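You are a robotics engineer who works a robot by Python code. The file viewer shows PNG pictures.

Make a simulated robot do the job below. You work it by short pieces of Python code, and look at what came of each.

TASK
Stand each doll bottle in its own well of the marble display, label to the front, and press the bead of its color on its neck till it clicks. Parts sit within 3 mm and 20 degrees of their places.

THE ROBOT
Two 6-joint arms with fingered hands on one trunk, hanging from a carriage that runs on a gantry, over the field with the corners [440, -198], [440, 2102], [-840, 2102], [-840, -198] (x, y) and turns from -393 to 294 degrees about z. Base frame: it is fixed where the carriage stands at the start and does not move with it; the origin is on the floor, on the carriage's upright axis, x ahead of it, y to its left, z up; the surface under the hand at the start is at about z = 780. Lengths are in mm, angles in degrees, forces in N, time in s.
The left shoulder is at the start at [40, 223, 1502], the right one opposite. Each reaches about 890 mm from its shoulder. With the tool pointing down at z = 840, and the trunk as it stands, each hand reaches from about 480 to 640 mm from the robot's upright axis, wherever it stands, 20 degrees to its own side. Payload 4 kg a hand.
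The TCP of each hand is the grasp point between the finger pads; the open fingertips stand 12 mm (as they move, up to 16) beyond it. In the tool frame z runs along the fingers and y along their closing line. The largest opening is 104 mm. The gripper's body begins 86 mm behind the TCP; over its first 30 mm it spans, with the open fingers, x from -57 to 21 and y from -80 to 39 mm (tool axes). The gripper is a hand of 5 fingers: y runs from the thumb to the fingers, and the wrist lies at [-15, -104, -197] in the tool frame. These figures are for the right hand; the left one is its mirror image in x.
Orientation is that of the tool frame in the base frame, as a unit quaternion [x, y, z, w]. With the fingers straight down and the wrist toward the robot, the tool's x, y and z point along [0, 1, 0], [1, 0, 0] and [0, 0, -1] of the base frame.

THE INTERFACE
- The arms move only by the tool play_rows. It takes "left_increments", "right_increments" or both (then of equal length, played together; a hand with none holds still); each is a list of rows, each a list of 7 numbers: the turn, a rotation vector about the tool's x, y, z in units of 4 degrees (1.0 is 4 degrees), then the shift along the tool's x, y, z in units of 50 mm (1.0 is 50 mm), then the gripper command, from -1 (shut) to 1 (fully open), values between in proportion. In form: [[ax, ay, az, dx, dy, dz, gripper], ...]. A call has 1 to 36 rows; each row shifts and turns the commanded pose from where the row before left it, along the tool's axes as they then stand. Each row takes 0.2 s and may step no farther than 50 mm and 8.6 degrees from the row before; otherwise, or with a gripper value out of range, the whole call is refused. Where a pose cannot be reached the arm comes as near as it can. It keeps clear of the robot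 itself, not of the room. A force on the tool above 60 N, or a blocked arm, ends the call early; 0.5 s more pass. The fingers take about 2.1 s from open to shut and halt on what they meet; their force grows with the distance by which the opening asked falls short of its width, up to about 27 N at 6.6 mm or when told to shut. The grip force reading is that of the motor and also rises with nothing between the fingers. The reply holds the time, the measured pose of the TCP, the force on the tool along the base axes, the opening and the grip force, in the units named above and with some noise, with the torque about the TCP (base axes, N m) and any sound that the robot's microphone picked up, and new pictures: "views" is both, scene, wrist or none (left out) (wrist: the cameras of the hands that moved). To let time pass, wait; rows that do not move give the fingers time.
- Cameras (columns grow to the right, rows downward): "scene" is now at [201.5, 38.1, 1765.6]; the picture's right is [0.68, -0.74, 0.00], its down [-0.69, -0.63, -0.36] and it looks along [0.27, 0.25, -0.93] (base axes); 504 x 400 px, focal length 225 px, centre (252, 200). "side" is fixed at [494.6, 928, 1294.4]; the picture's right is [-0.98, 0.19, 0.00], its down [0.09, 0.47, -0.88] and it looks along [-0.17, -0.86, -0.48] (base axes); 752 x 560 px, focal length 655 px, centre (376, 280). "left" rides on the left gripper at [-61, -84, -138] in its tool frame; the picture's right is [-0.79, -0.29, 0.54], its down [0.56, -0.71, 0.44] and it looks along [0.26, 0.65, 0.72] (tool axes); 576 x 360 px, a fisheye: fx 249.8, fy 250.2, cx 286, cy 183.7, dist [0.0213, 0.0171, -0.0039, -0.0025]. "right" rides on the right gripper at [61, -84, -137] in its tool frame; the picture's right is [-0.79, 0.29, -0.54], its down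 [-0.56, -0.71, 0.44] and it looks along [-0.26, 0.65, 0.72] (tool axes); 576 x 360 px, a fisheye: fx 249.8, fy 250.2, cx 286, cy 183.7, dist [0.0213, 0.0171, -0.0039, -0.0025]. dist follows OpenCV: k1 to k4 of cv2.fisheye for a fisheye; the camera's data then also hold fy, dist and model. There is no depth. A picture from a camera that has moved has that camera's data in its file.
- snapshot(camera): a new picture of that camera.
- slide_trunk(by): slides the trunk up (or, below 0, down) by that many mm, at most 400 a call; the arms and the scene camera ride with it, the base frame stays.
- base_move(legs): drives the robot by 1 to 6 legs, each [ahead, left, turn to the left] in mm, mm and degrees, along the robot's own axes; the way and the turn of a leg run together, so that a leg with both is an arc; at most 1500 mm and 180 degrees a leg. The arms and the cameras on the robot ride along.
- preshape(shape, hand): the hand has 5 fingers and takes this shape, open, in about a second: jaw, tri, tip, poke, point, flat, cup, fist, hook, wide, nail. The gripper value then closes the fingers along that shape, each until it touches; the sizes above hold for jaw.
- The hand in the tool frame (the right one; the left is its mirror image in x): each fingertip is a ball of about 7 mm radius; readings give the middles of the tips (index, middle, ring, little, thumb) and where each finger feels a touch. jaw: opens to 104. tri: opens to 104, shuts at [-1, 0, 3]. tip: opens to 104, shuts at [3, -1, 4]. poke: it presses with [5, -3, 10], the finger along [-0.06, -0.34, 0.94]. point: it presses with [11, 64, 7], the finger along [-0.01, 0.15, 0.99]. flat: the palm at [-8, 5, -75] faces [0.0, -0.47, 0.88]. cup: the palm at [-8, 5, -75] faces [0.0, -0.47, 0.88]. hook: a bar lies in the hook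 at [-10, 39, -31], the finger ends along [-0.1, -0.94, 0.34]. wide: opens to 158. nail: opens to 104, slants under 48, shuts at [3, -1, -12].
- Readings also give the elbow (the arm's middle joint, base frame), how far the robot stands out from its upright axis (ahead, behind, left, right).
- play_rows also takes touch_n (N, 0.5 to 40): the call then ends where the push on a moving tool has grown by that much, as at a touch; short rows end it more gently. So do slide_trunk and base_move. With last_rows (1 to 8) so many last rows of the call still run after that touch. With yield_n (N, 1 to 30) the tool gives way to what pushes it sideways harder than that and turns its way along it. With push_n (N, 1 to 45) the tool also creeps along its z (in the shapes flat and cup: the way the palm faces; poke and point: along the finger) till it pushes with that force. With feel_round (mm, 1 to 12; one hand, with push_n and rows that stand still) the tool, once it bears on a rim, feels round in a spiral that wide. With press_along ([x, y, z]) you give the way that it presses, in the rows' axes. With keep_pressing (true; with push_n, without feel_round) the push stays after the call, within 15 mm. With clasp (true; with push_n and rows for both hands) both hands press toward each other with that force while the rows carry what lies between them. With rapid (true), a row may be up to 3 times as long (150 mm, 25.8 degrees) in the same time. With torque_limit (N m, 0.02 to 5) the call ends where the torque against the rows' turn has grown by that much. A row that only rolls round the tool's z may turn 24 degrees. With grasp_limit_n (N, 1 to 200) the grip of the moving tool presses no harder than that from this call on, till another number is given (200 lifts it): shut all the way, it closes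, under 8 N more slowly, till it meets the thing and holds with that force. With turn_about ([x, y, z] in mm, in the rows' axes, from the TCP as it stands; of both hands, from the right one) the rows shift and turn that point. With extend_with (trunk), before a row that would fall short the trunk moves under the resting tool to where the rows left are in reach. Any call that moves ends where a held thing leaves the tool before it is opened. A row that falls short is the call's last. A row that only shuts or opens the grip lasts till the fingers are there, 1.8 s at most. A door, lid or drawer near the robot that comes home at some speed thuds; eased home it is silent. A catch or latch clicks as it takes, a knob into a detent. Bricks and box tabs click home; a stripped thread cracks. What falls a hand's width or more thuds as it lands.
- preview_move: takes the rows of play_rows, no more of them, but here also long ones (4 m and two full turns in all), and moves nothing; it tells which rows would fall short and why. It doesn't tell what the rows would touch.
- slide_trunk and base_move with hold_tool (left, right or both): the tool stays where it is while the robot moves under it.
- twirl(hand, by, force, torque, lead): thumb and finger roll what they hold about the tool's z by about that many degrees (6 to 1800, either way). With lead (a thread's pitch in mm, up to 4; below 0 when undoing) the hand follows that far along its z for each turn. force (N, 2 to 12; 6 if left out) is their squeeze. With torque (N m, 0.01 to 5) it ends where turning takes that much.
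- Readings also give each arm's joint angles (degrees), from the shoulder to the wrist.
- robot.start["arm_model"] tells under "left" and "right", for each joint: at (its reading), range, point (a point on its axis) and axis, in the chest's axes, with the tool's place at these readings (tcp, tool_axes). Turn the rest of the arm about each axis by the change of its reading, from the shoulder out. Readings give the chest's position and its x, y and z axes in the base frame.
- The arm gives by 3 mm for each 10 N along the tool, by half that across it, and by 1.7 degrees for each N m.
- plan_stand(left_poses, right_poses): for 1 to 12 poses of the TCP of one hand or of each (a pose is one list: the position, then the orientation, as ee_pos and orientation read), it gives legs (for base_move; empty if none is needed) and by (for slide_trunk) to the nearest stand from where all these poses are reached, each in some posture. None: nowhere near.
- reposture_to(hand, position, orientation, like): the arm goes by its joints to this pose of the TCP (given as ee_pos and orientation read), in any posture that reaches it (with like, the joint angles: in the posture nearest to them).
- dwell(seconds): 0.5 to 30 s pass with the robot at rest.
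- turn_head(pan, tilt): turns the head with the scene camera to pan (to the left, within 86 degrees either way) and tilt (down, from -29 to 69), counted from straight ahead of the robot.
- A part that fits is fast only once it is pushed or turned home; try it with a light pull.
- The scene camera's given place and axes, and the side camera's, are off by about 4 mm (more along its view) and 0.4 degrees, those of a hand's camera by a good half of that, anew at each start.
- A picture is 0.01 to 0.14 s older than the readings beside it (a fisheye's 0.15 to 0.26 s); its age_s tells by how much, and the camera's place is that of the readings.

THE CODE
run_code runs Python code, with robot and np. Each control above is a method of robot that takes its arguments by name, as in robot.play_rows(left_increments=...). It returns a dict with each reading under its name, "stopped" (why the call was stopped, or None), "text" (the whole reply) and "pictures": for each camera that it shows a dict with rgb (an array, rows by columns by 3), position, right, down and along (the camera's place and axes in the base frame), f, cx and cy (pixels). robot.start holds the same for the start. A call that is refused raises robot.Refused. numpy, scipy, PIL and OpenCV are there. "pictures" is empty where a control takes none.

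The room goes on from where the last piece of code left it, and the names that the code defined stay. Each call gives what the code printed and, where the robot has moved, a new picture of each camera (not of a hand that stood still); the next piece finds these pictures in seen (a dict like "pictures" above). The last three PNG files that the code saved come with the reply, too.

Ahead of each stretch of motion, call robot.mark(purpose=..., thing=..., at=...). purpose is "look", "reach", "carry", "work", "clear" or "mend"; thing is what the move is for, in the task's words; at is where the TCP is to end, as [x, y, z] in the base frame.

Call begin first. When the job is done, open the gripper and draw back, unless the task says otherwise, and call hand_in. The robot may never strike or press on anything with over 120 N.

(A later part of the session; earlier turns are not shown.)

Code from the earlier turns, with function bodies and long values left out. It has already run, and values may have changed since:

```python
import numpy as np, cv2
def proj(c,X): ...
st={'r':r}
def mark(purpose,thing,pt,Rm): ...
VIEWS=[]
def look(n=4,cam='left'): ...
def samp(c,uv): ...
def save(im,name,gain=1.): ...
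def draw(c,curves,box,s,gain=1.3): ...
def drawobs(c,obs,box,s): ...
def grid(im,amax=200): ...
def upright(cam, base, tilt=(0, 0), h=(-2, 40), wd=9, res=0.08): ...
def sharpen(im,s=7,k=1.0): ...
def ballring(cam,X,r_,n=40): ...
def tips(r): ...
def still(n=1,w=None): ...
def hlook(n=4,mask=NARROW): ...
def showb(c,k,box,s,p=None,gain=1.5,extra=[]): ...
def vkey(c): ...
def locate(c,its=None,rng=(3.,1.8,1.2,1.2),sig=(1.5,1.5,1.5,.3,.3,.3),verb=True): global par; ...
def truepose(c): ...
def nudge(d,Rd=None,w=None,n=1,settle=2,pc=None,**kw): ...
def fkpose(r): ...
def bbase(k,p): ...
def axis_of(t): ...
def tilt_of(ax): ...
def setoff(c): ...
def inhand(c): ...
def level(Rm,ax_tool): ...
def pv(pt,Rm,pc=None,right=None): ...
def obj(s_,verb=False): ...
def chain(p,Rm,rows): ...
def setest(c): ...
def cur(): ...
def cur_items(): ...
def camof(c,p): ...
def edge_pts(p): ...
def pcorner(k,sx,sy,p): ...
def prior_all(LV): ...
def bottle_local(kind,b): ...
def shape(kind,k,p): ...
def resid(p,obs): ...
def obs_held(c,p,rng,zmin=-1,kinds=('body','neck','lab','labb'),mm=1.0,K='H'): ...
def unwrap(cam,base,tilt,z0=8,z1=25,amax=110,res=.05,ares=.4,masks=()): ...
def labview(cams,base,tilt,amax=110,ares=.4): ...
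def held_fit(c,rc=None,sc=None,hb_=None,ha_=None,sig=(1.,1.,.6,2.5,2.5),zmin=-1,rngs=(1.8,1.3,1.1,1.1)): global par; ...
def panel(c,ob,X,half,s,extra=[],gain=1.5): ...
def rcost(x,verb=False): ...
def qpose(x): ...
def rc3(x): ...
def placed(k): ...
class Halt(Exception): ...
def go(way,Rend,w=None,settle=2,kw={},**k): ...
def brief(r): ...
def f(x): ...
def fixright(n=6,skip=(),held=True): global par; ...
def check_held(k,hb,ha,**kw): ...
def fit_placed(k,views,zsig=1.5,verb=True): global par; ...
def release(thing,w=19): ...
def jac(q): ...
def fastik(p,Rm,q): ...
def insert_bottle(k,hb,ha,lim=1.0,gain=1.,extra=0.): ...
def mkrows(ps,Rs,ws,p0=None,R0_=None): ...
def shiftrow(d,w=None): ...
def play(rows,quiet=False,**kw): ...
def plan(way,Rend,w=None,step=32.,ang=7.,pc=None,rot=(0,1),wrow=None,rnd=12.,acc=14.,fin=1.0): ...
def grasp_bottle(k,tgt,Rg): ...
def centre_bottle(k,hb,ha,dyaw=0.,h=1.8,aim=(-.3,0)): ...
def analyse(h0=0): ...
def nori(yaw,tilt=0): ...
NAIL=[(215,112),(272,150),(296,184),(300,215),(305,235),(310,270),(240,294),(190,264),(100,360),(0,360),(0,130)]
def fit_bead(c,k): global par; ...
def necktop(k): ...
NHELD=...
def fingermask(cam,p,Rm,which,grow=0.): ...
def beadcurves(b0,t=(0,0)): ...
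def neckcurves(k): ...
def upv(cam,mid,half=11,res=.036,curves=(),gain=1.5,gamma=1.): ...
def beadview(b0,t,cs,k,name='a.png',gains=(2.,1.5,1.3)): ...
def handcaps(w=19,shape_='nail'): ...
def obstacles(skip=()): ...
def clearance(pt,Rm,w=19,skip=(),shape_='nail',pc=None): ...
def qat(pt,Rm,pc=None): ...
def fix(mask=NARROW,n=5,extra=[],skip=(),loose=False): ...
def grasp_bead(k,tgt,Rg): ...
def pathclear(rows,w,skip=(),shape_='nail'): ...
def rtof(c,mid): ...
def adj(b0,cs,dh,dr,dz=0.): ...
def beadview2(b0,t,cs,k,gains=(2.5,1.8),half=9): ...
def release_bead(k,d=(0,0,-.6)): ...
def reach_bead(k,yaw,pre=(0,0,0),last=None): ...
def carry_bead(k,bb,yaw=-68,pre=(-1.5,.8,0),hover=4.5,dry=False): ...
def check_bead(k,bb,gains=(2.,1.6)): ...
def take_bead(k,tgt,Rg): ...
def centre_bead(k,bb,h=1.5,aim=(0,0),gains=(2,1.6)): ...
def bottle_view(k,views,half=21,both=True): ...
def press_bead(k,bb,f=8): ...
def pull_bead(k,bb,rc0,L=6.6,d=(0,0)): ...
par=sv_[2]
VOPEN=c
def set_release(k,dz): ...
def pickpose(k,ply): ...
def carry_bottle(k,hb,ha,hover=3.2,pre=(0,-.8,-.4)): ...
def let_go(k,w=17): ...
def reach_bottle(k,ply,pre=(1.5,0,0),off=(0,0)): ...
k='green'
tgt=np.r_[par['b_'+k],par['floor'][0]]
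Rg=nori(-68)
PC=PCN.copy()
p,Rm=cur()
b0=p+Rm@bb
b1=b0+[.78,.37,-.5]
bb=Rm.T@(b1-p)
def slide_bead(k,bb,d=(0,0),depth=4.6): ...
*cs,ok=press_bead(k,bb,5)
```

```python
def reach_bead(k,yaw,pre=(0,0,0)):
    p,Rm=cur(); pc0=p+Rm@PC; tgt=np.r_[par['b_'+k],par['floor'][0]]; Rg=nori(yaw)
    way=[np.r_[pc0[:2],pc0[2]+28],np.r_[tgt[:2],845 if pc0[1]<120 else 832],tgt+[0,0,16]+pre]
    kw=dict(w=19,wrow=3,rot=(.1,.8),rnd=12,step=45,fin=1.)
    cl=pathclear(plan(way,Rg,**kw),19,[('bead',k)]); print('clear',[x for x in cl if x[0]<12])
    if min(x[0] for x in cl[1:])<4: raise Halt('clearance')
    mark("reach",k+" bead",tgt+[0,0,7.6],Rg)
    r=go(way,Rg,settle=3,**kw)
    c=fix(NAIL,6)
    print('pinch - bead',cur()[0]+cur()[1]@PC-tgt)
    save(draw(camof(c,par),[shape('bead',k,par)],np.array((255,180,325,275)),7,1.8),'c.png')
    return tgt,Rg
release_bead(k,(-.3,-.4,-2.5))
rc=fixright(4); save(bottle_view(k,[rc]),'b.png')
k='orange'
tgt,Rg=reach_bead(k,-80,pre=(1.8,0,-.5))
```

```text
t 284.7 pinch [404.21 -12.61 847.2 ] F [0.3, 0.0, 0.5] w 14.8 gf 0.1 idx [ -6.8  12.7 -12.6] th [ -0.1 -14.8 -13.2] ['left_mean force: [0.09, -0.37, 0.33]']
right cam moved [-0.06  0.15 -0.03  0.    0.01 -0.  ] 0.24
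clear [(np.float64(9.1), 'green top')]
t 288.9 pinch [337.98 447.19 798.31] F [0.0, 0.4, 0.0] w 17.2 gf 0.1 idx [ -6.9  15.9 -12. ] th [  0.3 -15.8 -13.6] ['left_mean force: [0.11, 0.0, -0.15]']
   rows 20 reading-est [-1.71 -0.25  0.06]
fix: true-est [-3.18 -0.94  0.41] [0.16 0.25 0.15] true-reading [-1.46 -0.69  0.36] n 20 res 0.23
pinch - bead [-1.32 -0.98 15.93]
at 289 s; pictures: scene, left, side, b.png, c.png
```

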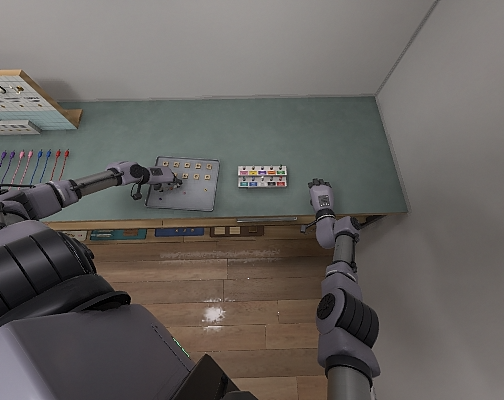

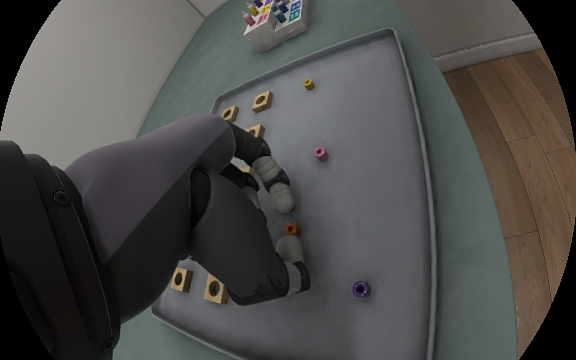

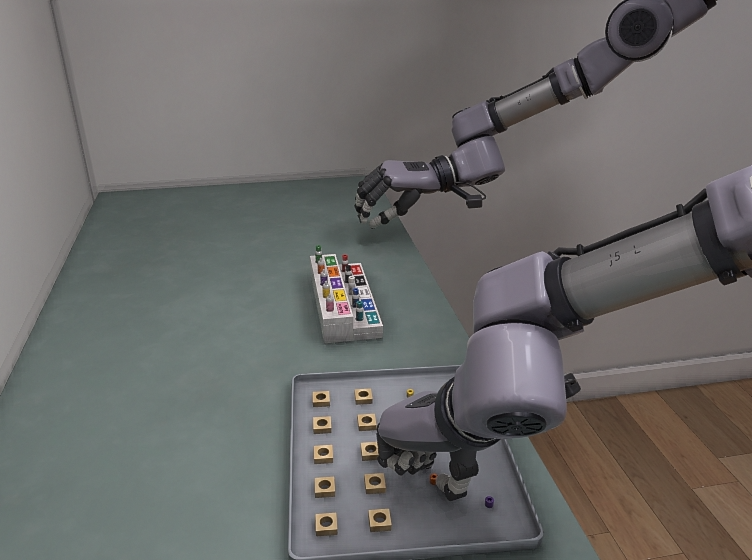

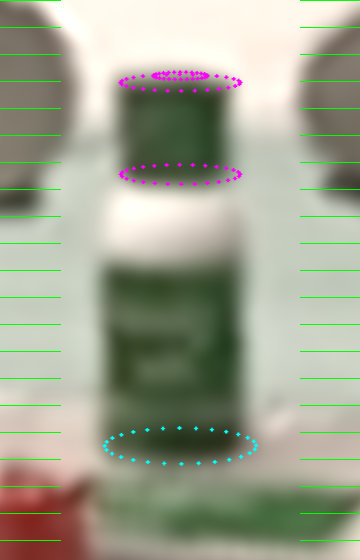

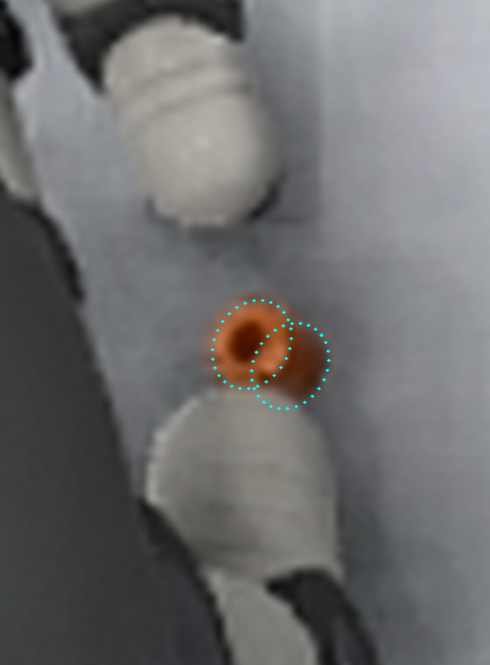

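```python
bb=np.array([-3.4,-3.0,-3.6])
take_bead(k,tgt,Rg)
carry_bead(k,bb,yaw=-66,pre=(-2.0,.2,0),hover=4.8)
cs=check_bead(k,bb,(2.0,1.4))
```

```text
t 289.8 pinch [338.28 447.29 792.58] F [-0.1, -0.4, 0.3] w 17.2 gf 0.2 idx [ -6.9  15.9 -12. ] th [  0.3 -15.8 -13.6] []
   rows 4 reading-est [ 0.49 -0.25 -1.14]
t 290.8 pinch [338.96 447.09 790.87] F [1.1, 0.0, 2.3] w 17.6 gf 0.0 idx [ -6.8  15.1 -11.9] th [  0.3 -15.8 -13.6] ['left_mean force: [-0.34, 0.18, 0.35]', 'left_touch: [[-8.5, 12.6, -4.5], -, -, -, [-5.7, -12.5, -4.1]]']
t 292.7 pinch [339.98 448.79 789.48] F [0.5, -0.3, 3.6] w 6.4 gf 5.0 idx [ -7.    7.1 -13.6] th [ -1.1 -11.  -14. ] ['left_mean force: [-0.3, 0.01, 2.75]', 'left_touch: [[-6.8, 3.8, -10.1], -, -, -, [-4.0, -6.6, -11.9]]']
fix: true-est [-1.59 -1.62  0.72] [-0.36 -0.24  0.16] true-reading [-1.39 -1.42  0.72] n 19 res 0.19
pinch - bead [ 0.75 -0.1   7.46]
clear (np.float64(14.5), 'green top') (np.float64(14.5), 'green top')
t 297.3 pinch [403.15  25.23 856.  ] F [0.6, -0.2, -0.5] w 4.1 gf 4.8 idx [ -6.8   7.5 -11.8] th [ -0.4 -10.9 -13.2] ['left_mean force: [-0.18, -0.16, -0.03]', 'left_touch: [[-4.4, 1.9, -11.7], -, -, -, [-2.1, -4.7, -12.7]]']
   rows 22 reading-est [ 0.38 -0.14 -2.75]
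fix: true-est [ 1.88 -0.12 -1.67] [-0.   -0.04 -0.11] true-reading [1.5  0.03 1.08] n 13 res 0.29
right cam moved [ 0.01  0.02  0.04  0.   -0.    0.  ] 0.22
bead bottom - neck top [-0.12  0.09  3.13]
at 297 s; pictures: scene, left, side, c.png, a.png
```

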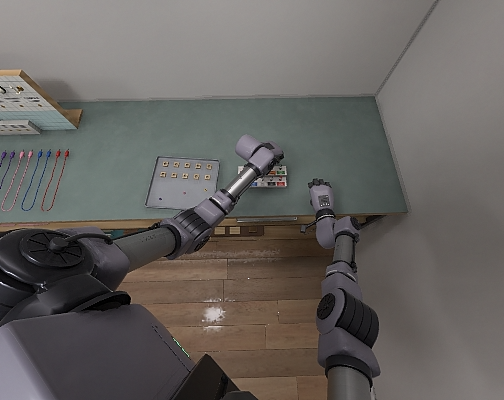

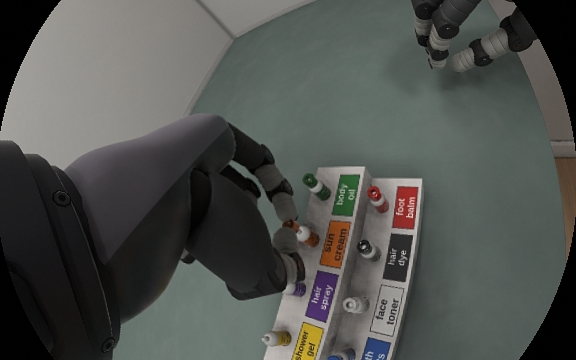

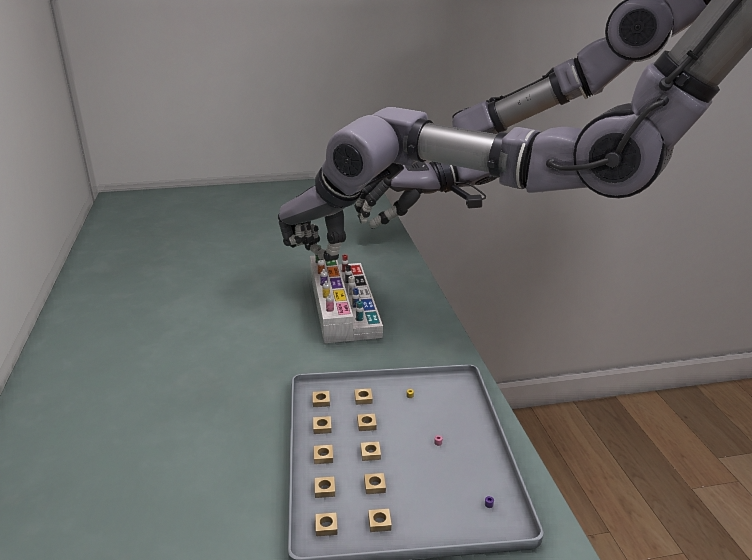

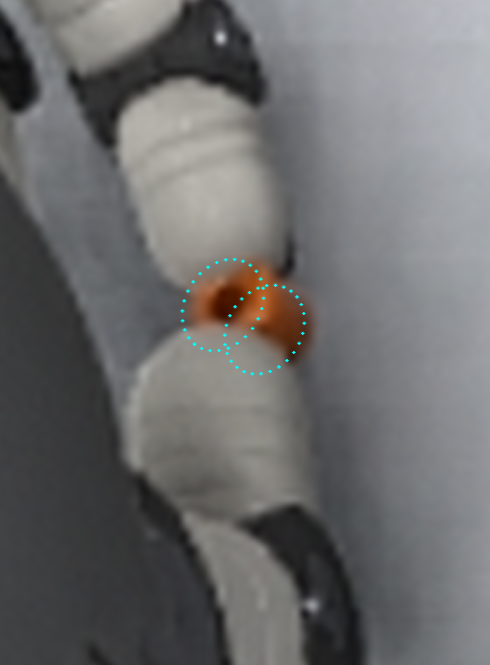

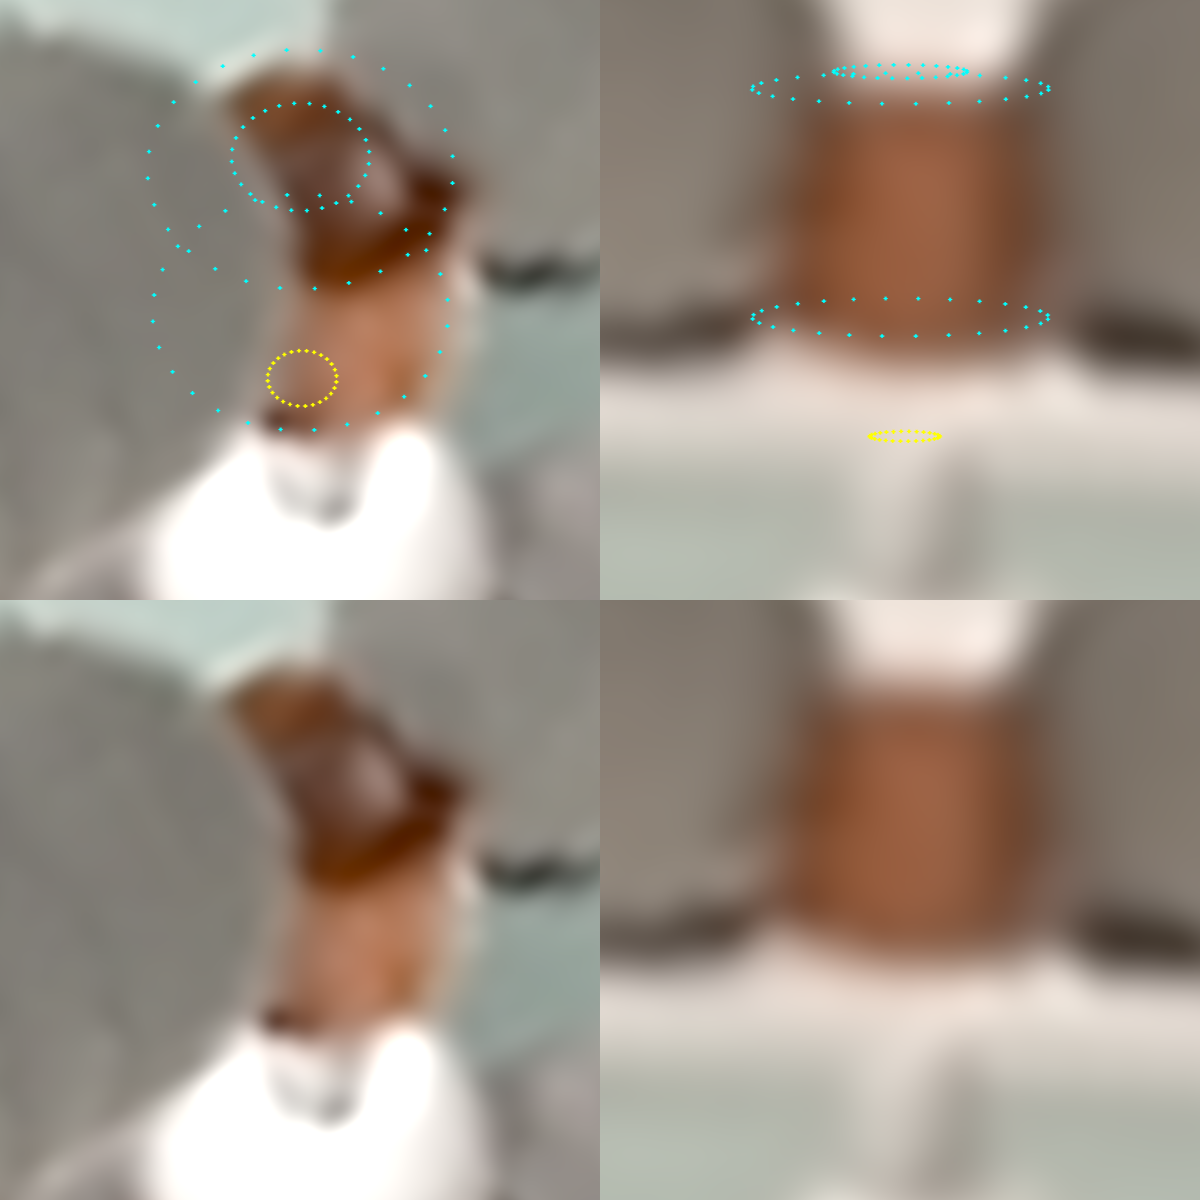

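```python
p,Rm=cur(); b0=p+Rm@bb; b1=b0+[-.45,-.67,-.6]; bb=Rm.T@(b1-p); print(bb,b1-necktop(k))
cs=slide_bead(k,bb,(0,0))
```

```text
[-4.17 -2.76 -3.  ] [-0.57 -0.58  2.53]
t 299.3 pinch [404.94  24.65 850.8 ] F [-0.2, 0.1, -0.2] w 4.1 gf 5.4 idx [ -6.8   7.5 -11.8] th [ -0.4 -10.9 -13.2] ['left_touch: [[-5.5, 2.0, -12.7], -, -, -, [-1.1, -5.0, -13.1]]']
None
fix: true-est [0.32 0.26 0.45] [ 0.11 -0.06  0.04] true-reading [ 0.03  0.89 -0.4 ] n 12 res 0.3
right cam moved [-0.03  0.01 -0.03  0.01  0.   -0.  ] 0.24
bead bottom - neck top [-0.25 -0.33 -4.16]
at 299 s; pictures: scene, left, side, a.png
```

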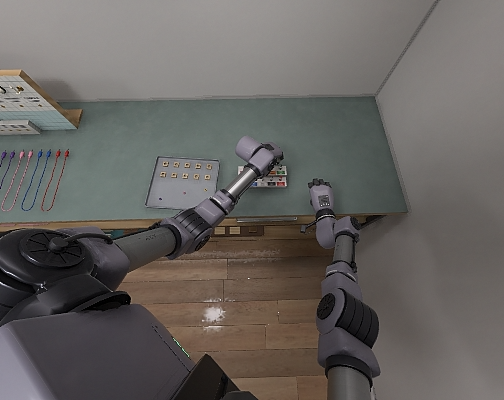

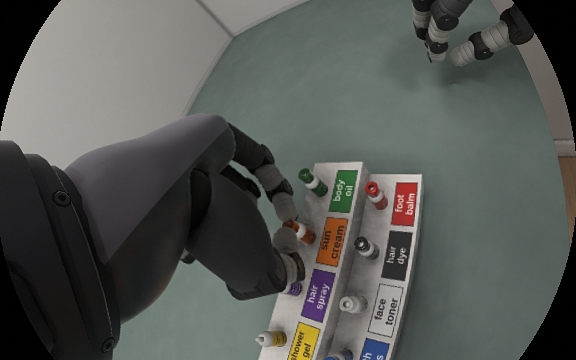

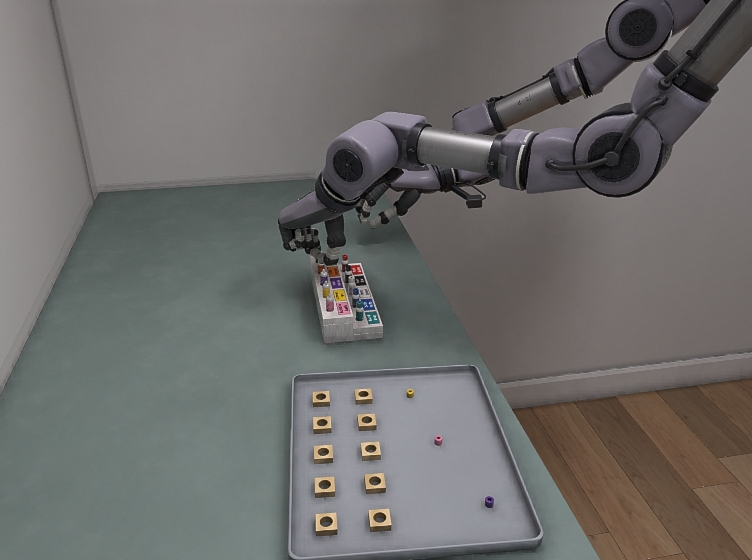

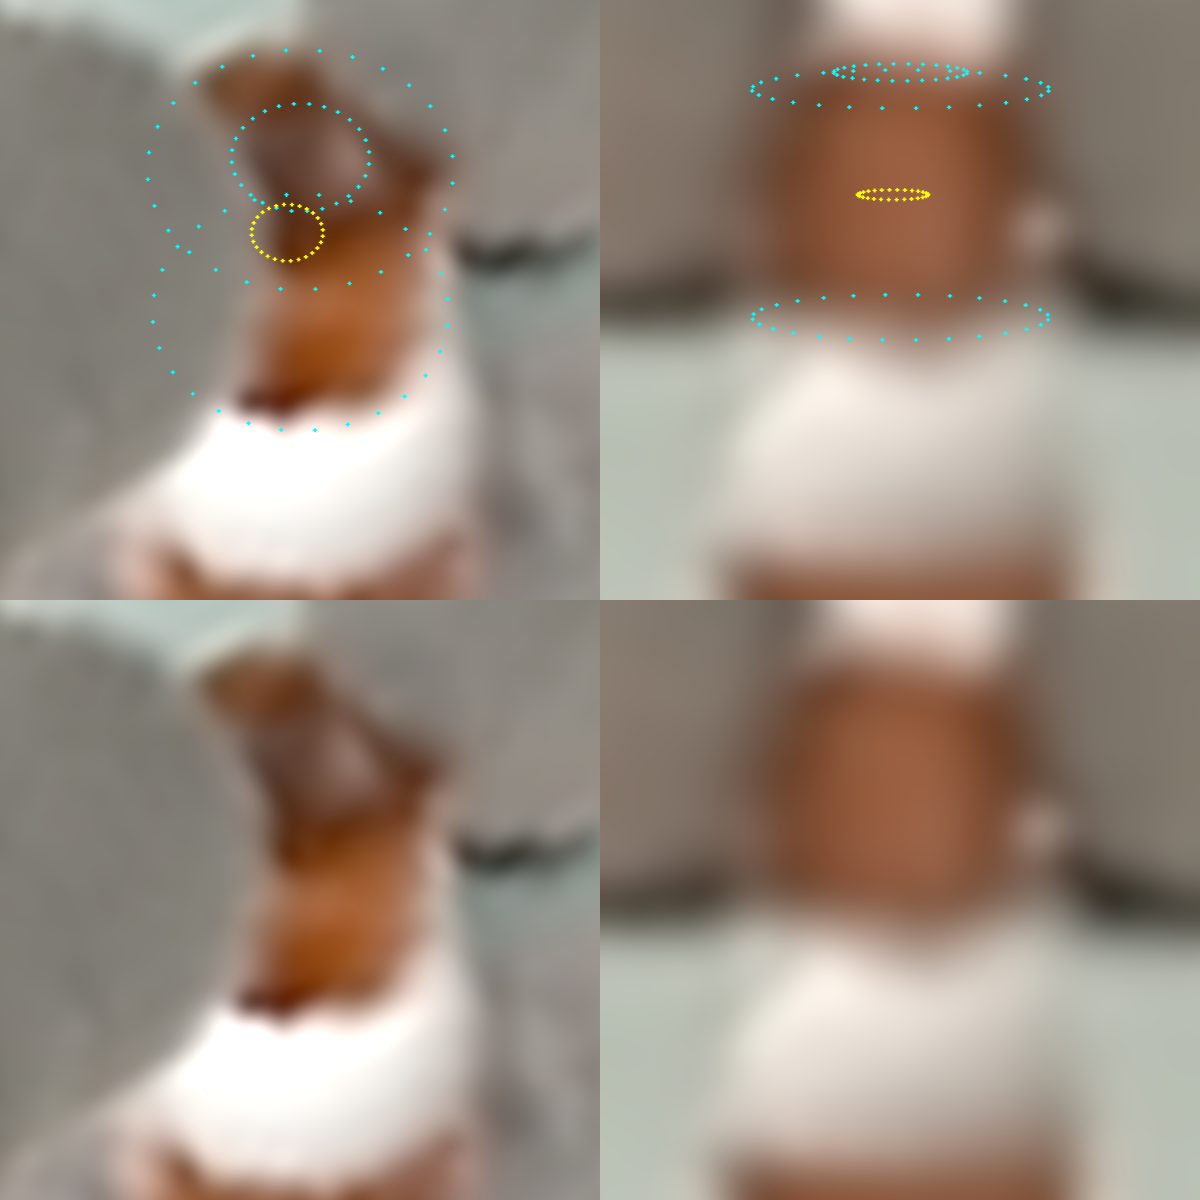

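```python
*cs,ok=press_bead(k,bb,5)
if ok: cs2=pull_bead(k,bb,cs[1],L=5.)
```

```text
t 300.5 pinch [404.18  24.09 848.08] F [-1.4, 0.9, 5.9] w 4.9 gf 10.1 idx [ -5.5   7.2 -12.9] th [  0.6 -10.  -13.4] ['left_mean force: [-0.26, -0.31, 3.11]', 'left_touch: [[-5.2, 2.0, -10.1], -, -, -, [-2.9, -6.0, -10.3]]', 'heard: snap']
['heard: snap'] None
fix: true-est [1.35 0.68 0.05] [-0.16 -0.36 -0.02] true-reading [1.55 0.88 0.05] n 12 res 0.25
right cam moved [ 0.09 -0.09  0.15  0.   -0.01 -0.  ] 0.2
bead bottom - neck top [ 0.55 -0.92 -6.44]
t 301.8 pinch [404.33  25.66 849.2 ] F [0.3, -0.5, -0.5] w 4.2 gf 9.8 idx [ -6.2   7.2 -12.2] th [  0.6 -10.  -13.4] ['left_mean force: [0.33, 0.17, -0.35]', 'left_touch: [[-5.1, 2.6, -11.1], -, -, -, [-1.4, -5.8, -11.7]]']
fix: true-est [-1.14  0.75 -2.96] [-0.01  0.25 -0.02] true-reading [0.31 0.04 0.99] n 12 res 0.24
right cam moved [-0.04  0.07 -0.07  0.    0.    0.  ] 0.24
bead bottom - neck top [-0.57 -0.16 -4.37]
at 302 s; pictures: scene, side, b.png
```

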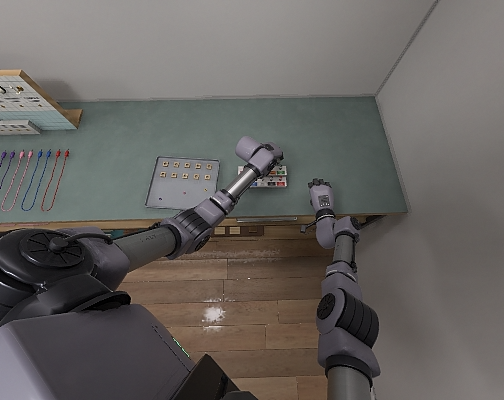

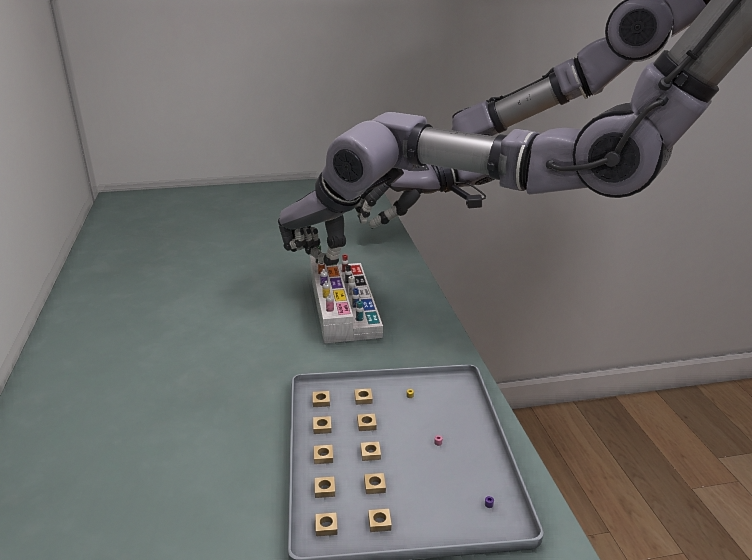

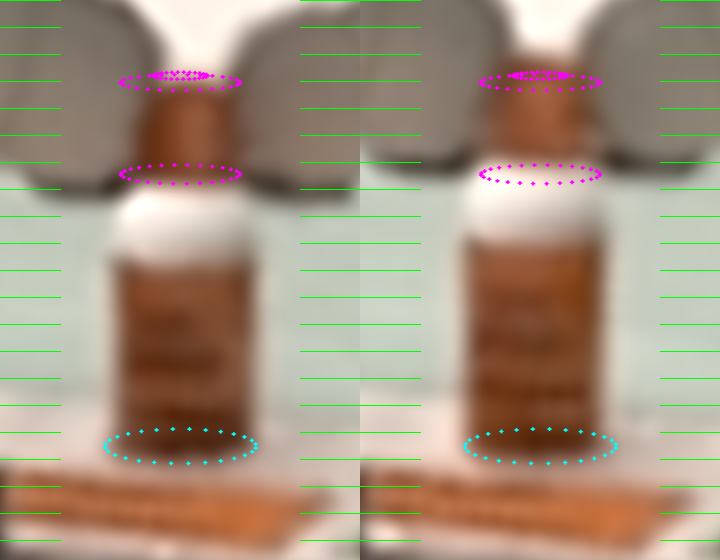

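```python
release_bead(k,(.3,0,-1.6))
rc=fixright(4); save(bottle_view(k,[rc]),'b.png')
sc=look(4,'side')
def topdown(cam,z,x0=235,x1=360,y0=460,y1=570,res=.2):
    Y,X=np.meshgrid(np.arange(y1,y0,-res),np.arange(x1,x0,-res))
    im=samp(cam,proj(cam,np.stack([X,Y,np.full_like(X,z)],-1).reshape(-1,3))).reshape(*X.shape,3)
    o=np.ascontiguousarray(np.clip(im*1.5,0,255).astype(np.uint8))
    for y in range(470,570,10): cv2.line(o,(int((y1-y)/res),0),(int((y1-y)/res),25 if y%50 else 60),(255,0,0),1)
    for x in range(240,360,10): cv2.line(o,(0,int((x1-x)/res)),(25 if x%50 else 60,int((x1-x)/res)),(255,0,0),1)
    return o
save(np.hstack([topdown(camof(v,par),792) for v in (sc,VIEWS[84],VOPEN)]),'a.png')
for y_ in (-100,-90,-80,-72): print(y_,qat(np.r_[par['b_purple'],790.],nori(y_)))
```

```text
t 303.7 pinch [403.83  25.06 848.8 ] F [-0.2, -0.2, -0.3] w 15.1 gf 0.0 idx [ -6.8  13.  -12.1] th [ -0.7 -16.  -12.8] ['left_mean force: [0.23, -0.21, 0.17]']
right cam moved [-0.06  0.04 -0.05  0.    0.    0.  ] 0.24
-100 (array([-36.,  59.,  79., 120., -38., -94.]), np.float64(0.0))
-90 (array([-40.,  60.,  82., 122., -28., -87.]), np.float64(0.0))
-80 (array([-43.,  61.,  86., 120., -19., -76.]), np.float64(0.0))
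-72 (array([-46.,  59.,  90., 104., -11., -55.]), np.float64(0.0))
at 304 s; pictures: scene, left, side, b.png, a.png
```

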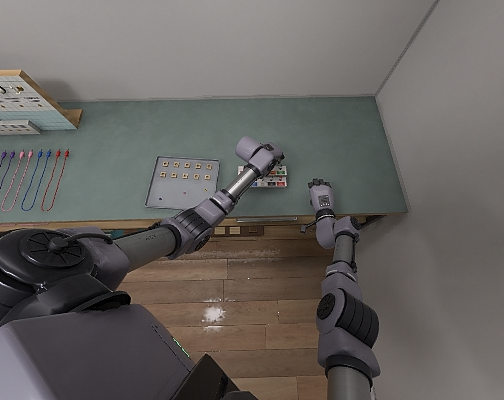

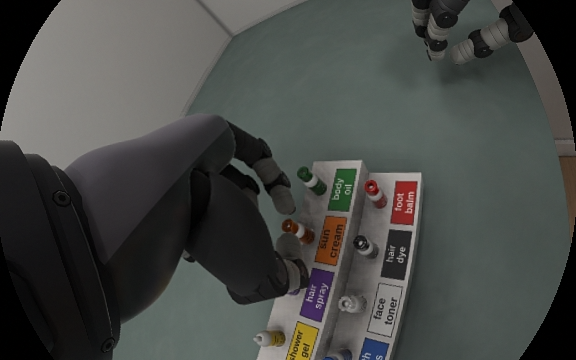

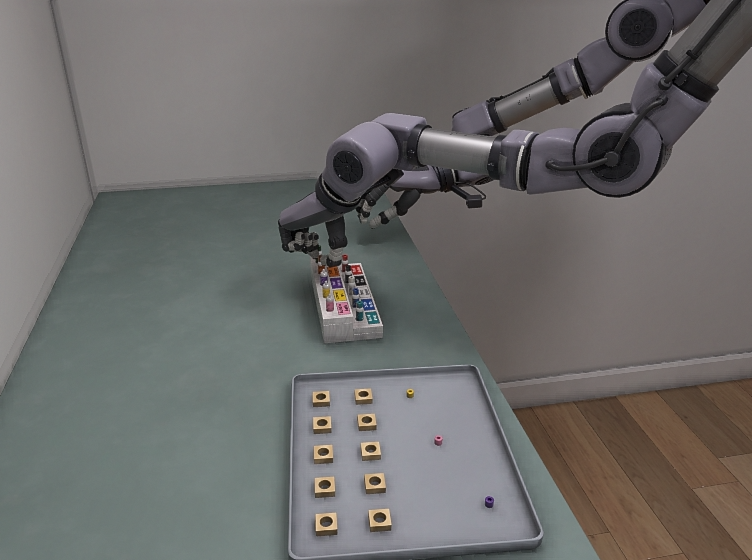

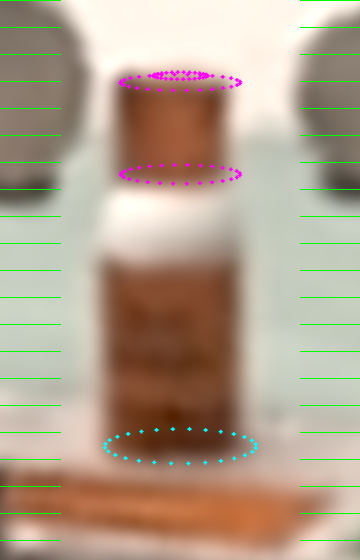

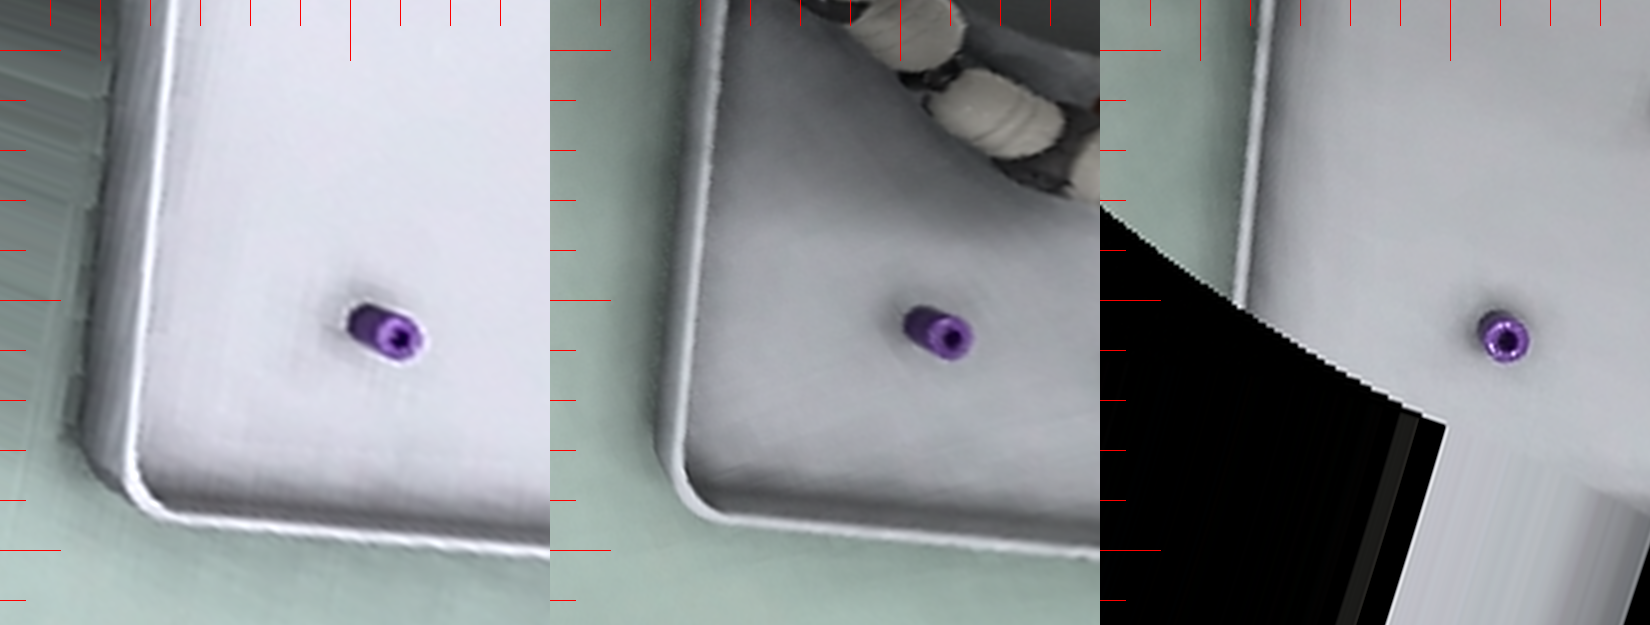

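```python
k='purple'; print(par['b_purple'])
tgt,Rg=reach_bead(k,-85,pre=(2.2,0,0))
```

```text
[291.58 488.11]
clear [(np.float64(8.5), 'orange top')]
t 308.7 pinch [291.35 487.69 800.03] F [1.1, -0.4, 0.3] w 17.6 gf 0.1 idx [ -7.6  14.8 -11.9] th [ -1.3 -16.8 -12.8] ['left_mean force: [0.22, -0.19, 0.01]']
   rows 21 reading-est [-2.52 -0.34  1.26]
fix: true-est [-2.91 -0.51  1.04] [0.34 0.46 0.15] true-reading [-0.39 -0.17 -0.22] n 20 res 0.24
pinch - bead [-0.62 -0.59 17.07]
at 309 s; pictures: scene, left, side, c.png
```

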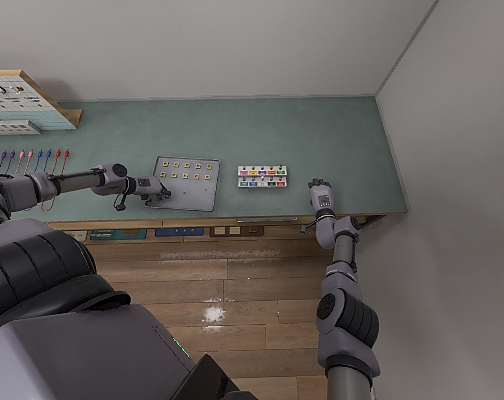

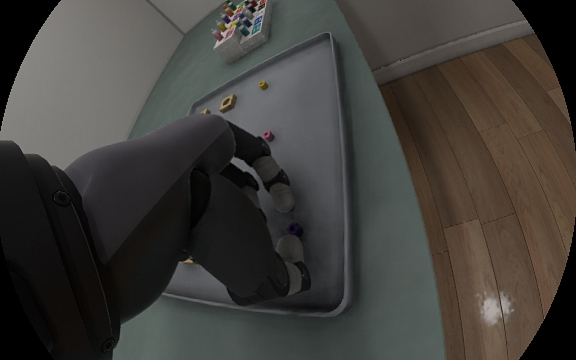

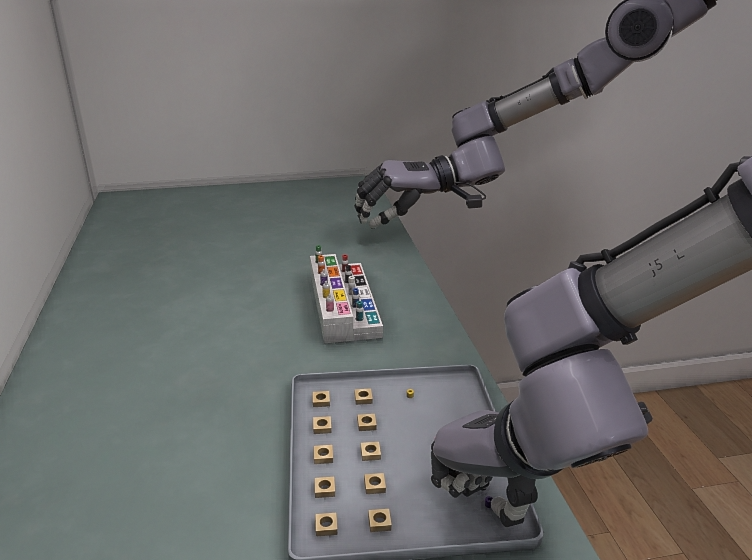

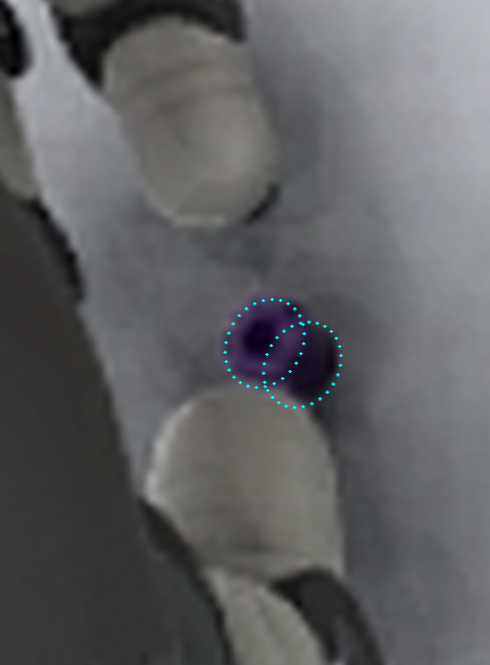

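```python
bb=np.array([-3.6,-2.9,-3.3])
take_bead(k,tgt+[0,-.4,0],Rg)
carry_bead(k,bb,yaw=-66,pre=(-2.1,.3,0),hover=4.8)
cs=check_bead(k,bb,(2.0,1.4))
```

```text
t 309.6 pinch [292.05 487.65 793.7 ] F [-0.3, 0.7, -0.1] w 17.6 gf 0.1 idx [ -7.6  14.8 -11.9] th [ -1.3 -16.8 -12.8] []
   rows 4 reading-est [ 0.48 -0.04 -0.04]
t 310.7 pinch [291.92 488.27 791.39] F [0.4, -0.7, 1.3] w 18.0 gf 0.1 idx [ -7.6  14.8 -11.9] th [ -0.7 -17.7 -14.1] ['left_mean force: [-0.04, -0.06, 0.12]', 'left_touch: [[-7.1, 14.9, -5.4], -, -, -, [-5.5, -13.4, -4.8]]']
t 312.6 pinch [291.92 488.37 790.89] F [-0.1, -0.5, 0.3] w 6.5 gf 4.7 idx [ -6.9   7.6 -12.7] th [ -0.3 -10.3 -14. ] ['left_mean force: [-0.39, -0.36, 2.33]', 'left_touch: [[-5.4, 3.9, -11.2], -, -, -, [-2.7, -6.0, -12.2]]']
fix: true-est [-1.   -0.61 -0.3 ] [ 0.31 -0.14 -0.31] true-reading [-0.8  -0.41 -0.3 ] n 18 res 0.24
pinch - bead [-0.45  0.21  7.85]
clear (np.float64(10.9), 'orange top') (np.float64(10.9), 'orange top')
Traceback (most recent call last):
  File "code147", line 3, in <module>
    carry_bead(k,bb,yaw=-66,pre=(-2.1,.3,0),hover=4.8)
    ~~~~~~~~~~^^^^^^^^^^^^^^^^^^^^^^^^^^^^^^^^^^^^^^^^
  File "code101", line 10, in carry_bead
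    go(way,Rp,settle=3,**kw)
    ~~^^^^^^^^^^^^^^^^^^^^^^
  File "code51", line 6, in go
    if 'every row' not in t: raise Halt(t)
                             ^^^^^^^^^^^^^
Halt: left hand would fall short: row 5 (row 5: joint 4 at its end (1 is at the shoulder); short by 23.0 mm and 0.0 degrees; another posture of the arm reaches the last pose; with extend_with the robot looks for a place from which the rows are in reach)
at 313 s; pictures: scene, left, side, c.png
```

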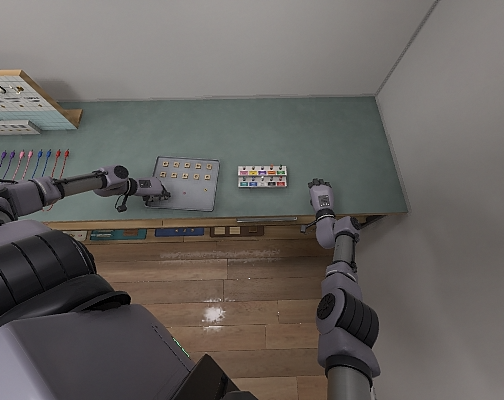

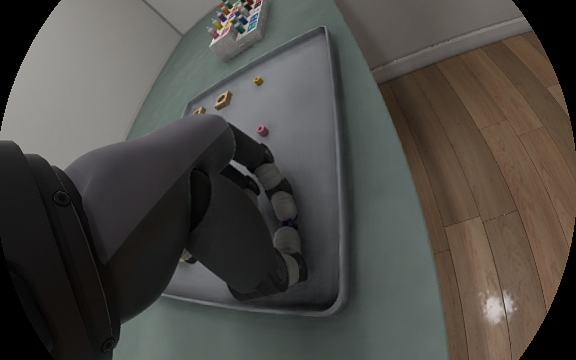

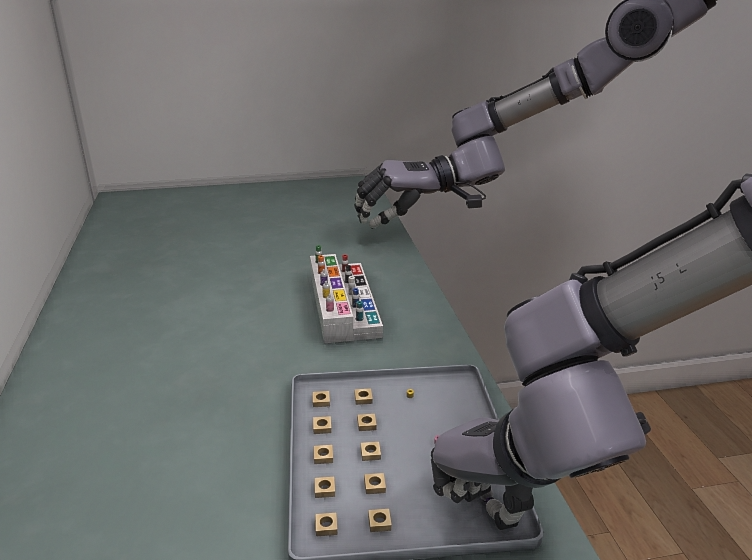

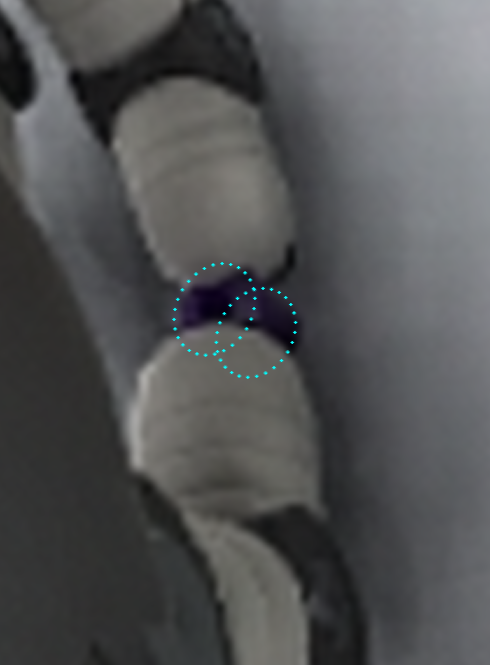

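```python
print(st['r']['left_joint angles'],[ (j['range']) for j in robot.start['arm_model']['left']['joints']] if 'joints' in robot.start['arm_model']['left'] else robot.start['arm_model']['left'].keys())
nt=necktop(k); Rp=nori(-66); p,Rm=cur(); b0=p+Rm@bb; pre=np.array([-2.1,.3,0])
for h0,rot in ((22,(.04,.8)),(30,(.05,.8)),(22,(.15,.9))):
    way=[b0+[0,0,h0],np.r_[nt[:2]+pre[:2],nt[2]+34],nt+pre+[0,0,4.8]]
    kw=dict(pc=bb,rot=rot,rnd=14,step=45,fin=.8,acc=6.)
    rows=plan(way,Rp,**kw); cl=pathclear(rows,5,[('bottle',k)])
    print(h0,rot,len(rows),min(cl,key=lambda x:x[0]),robot.preview_move(left_increments=rows)['text'].split('\n')[0])
    q_=[];p_,R_=cur()
    for r_ in rows:
        p_,R_=chain(p_,R_,[r_]); q_.append(qat(p_+R_@PC,R_)[0][3:].astype(int).tolist())
    print(q_)
```

```text
[-41.6, 60.6, 0.0, 84.2, 121.5, -23.7, -82.1] dict_keys(['at', 'range', 'point', 'axis', 'slides', 'tcp', 'tool_axes'])
22 (0.04, 0.8) 19 (np.float64(10.9), 'orange top') every row is in reach
[[123, -22, -82], [128, -20, -84], [124, -18, -78], [107, -16, -62], [87, -18, -44], [72, -23, -30], [60, -29, -21], [50, -37, -15], [43, -44, -12], [36, -50, -10], [30, -55, -9], [24, -58, -8], [19, -60, -9], [16, -61, -10], [14, -58, -11], [14, -57, -11], [14, -56, -11], [14, -56, -12], [14, -56, -12]]
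30 (0.05, 0.8) 19 (np.float64(10.9), 'orange top') every row is in reach
[[123, -22, -82], [128, -20, -84], [132, -17, -84], [118, -14, -69], [91, -15, -45], [73, -20, -29], [60, -28, -20], [51, -36, -14], [43, -44, -11], [36, -50, -9], [30, -55, -8], [24, -59, -8], [19, -60, -9], [16, -61, -10], [14, -58, -11], [14, -57, -11], [14, -56, -11], [14, -56, -12], [14, -56, -12]]
22 (0.15, 0.9) 19 (np.float64(10.9), 'orange top') every row is in reach
[[123, -22, -82], [128, -20, -84], [124, -18, -78], [109, -17, -64], [92, -19, -49], [77, -24, -36], [65, -30, -27], [55, -38, -21], [47, -45, -16], [39, -51, -14], [32, -55, -12], [26, -59, -11], [20, -60, -10], [16, -61, -10], [14, -58, -11], [14, -57, -11], [14, -56, -11], [14, -56, -12], [14, -56, -12]]
at 313 s; pictures: scene, side
```

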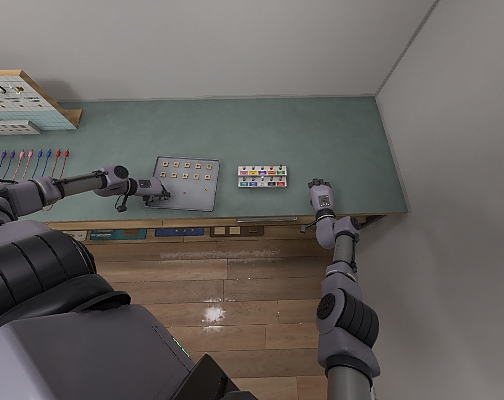

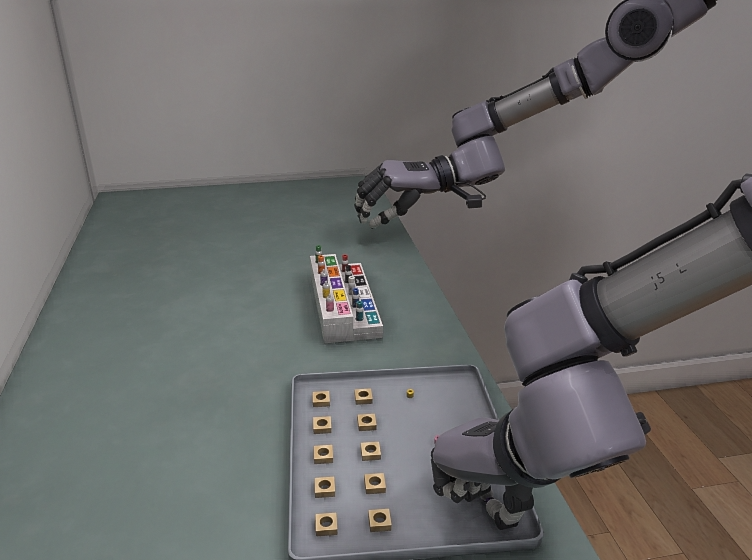

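```python
way=[b0+[0,0,22],np.r_[nt[:2]+pre[:2],nt[2]+34],nt+pre+[0,0,4.8]]
mark("carry",k+" bead",nt+[0,0,8],Rp)
go(way,Rp,settle=3,pc=bb,rot=(.15,.9),rnd=14,step=45,fin=.8,acc=6.)
cs=check_bead(k,bb,(2.0,1.4))
```

```text
t 317.1 pinch [406.2   65.68 858.19] F [0.4, 0.5, -0.4] w 5.9 gf 4.7 idx [ -6.9   7.6 -12.7] th [ -0.4 -11.2 -14.8] ['left_mean force: [0.28, 0.01, 0.11]', 'left_touch: [[-5.0, 1.7, -12.7], -, -, -, [-2.6, -6.5, -14.0]]']
   rows 22 reading-est [ 2.89  1.95 -0.85]
fix: true-est [ 3.59  0.42 -0.92] [-0.36 -0.1   0.16] true-reading [ 0.7  -1.53 -0.07] n 15 res 0.29
right cam moved [ 0.01  0.01  0.03  0.   -0.   -0.  ] 0.22
bead bottom - neck top [1.49 0.73 3.87]
at 317 s; pictures: scene, left, side, a.png
```

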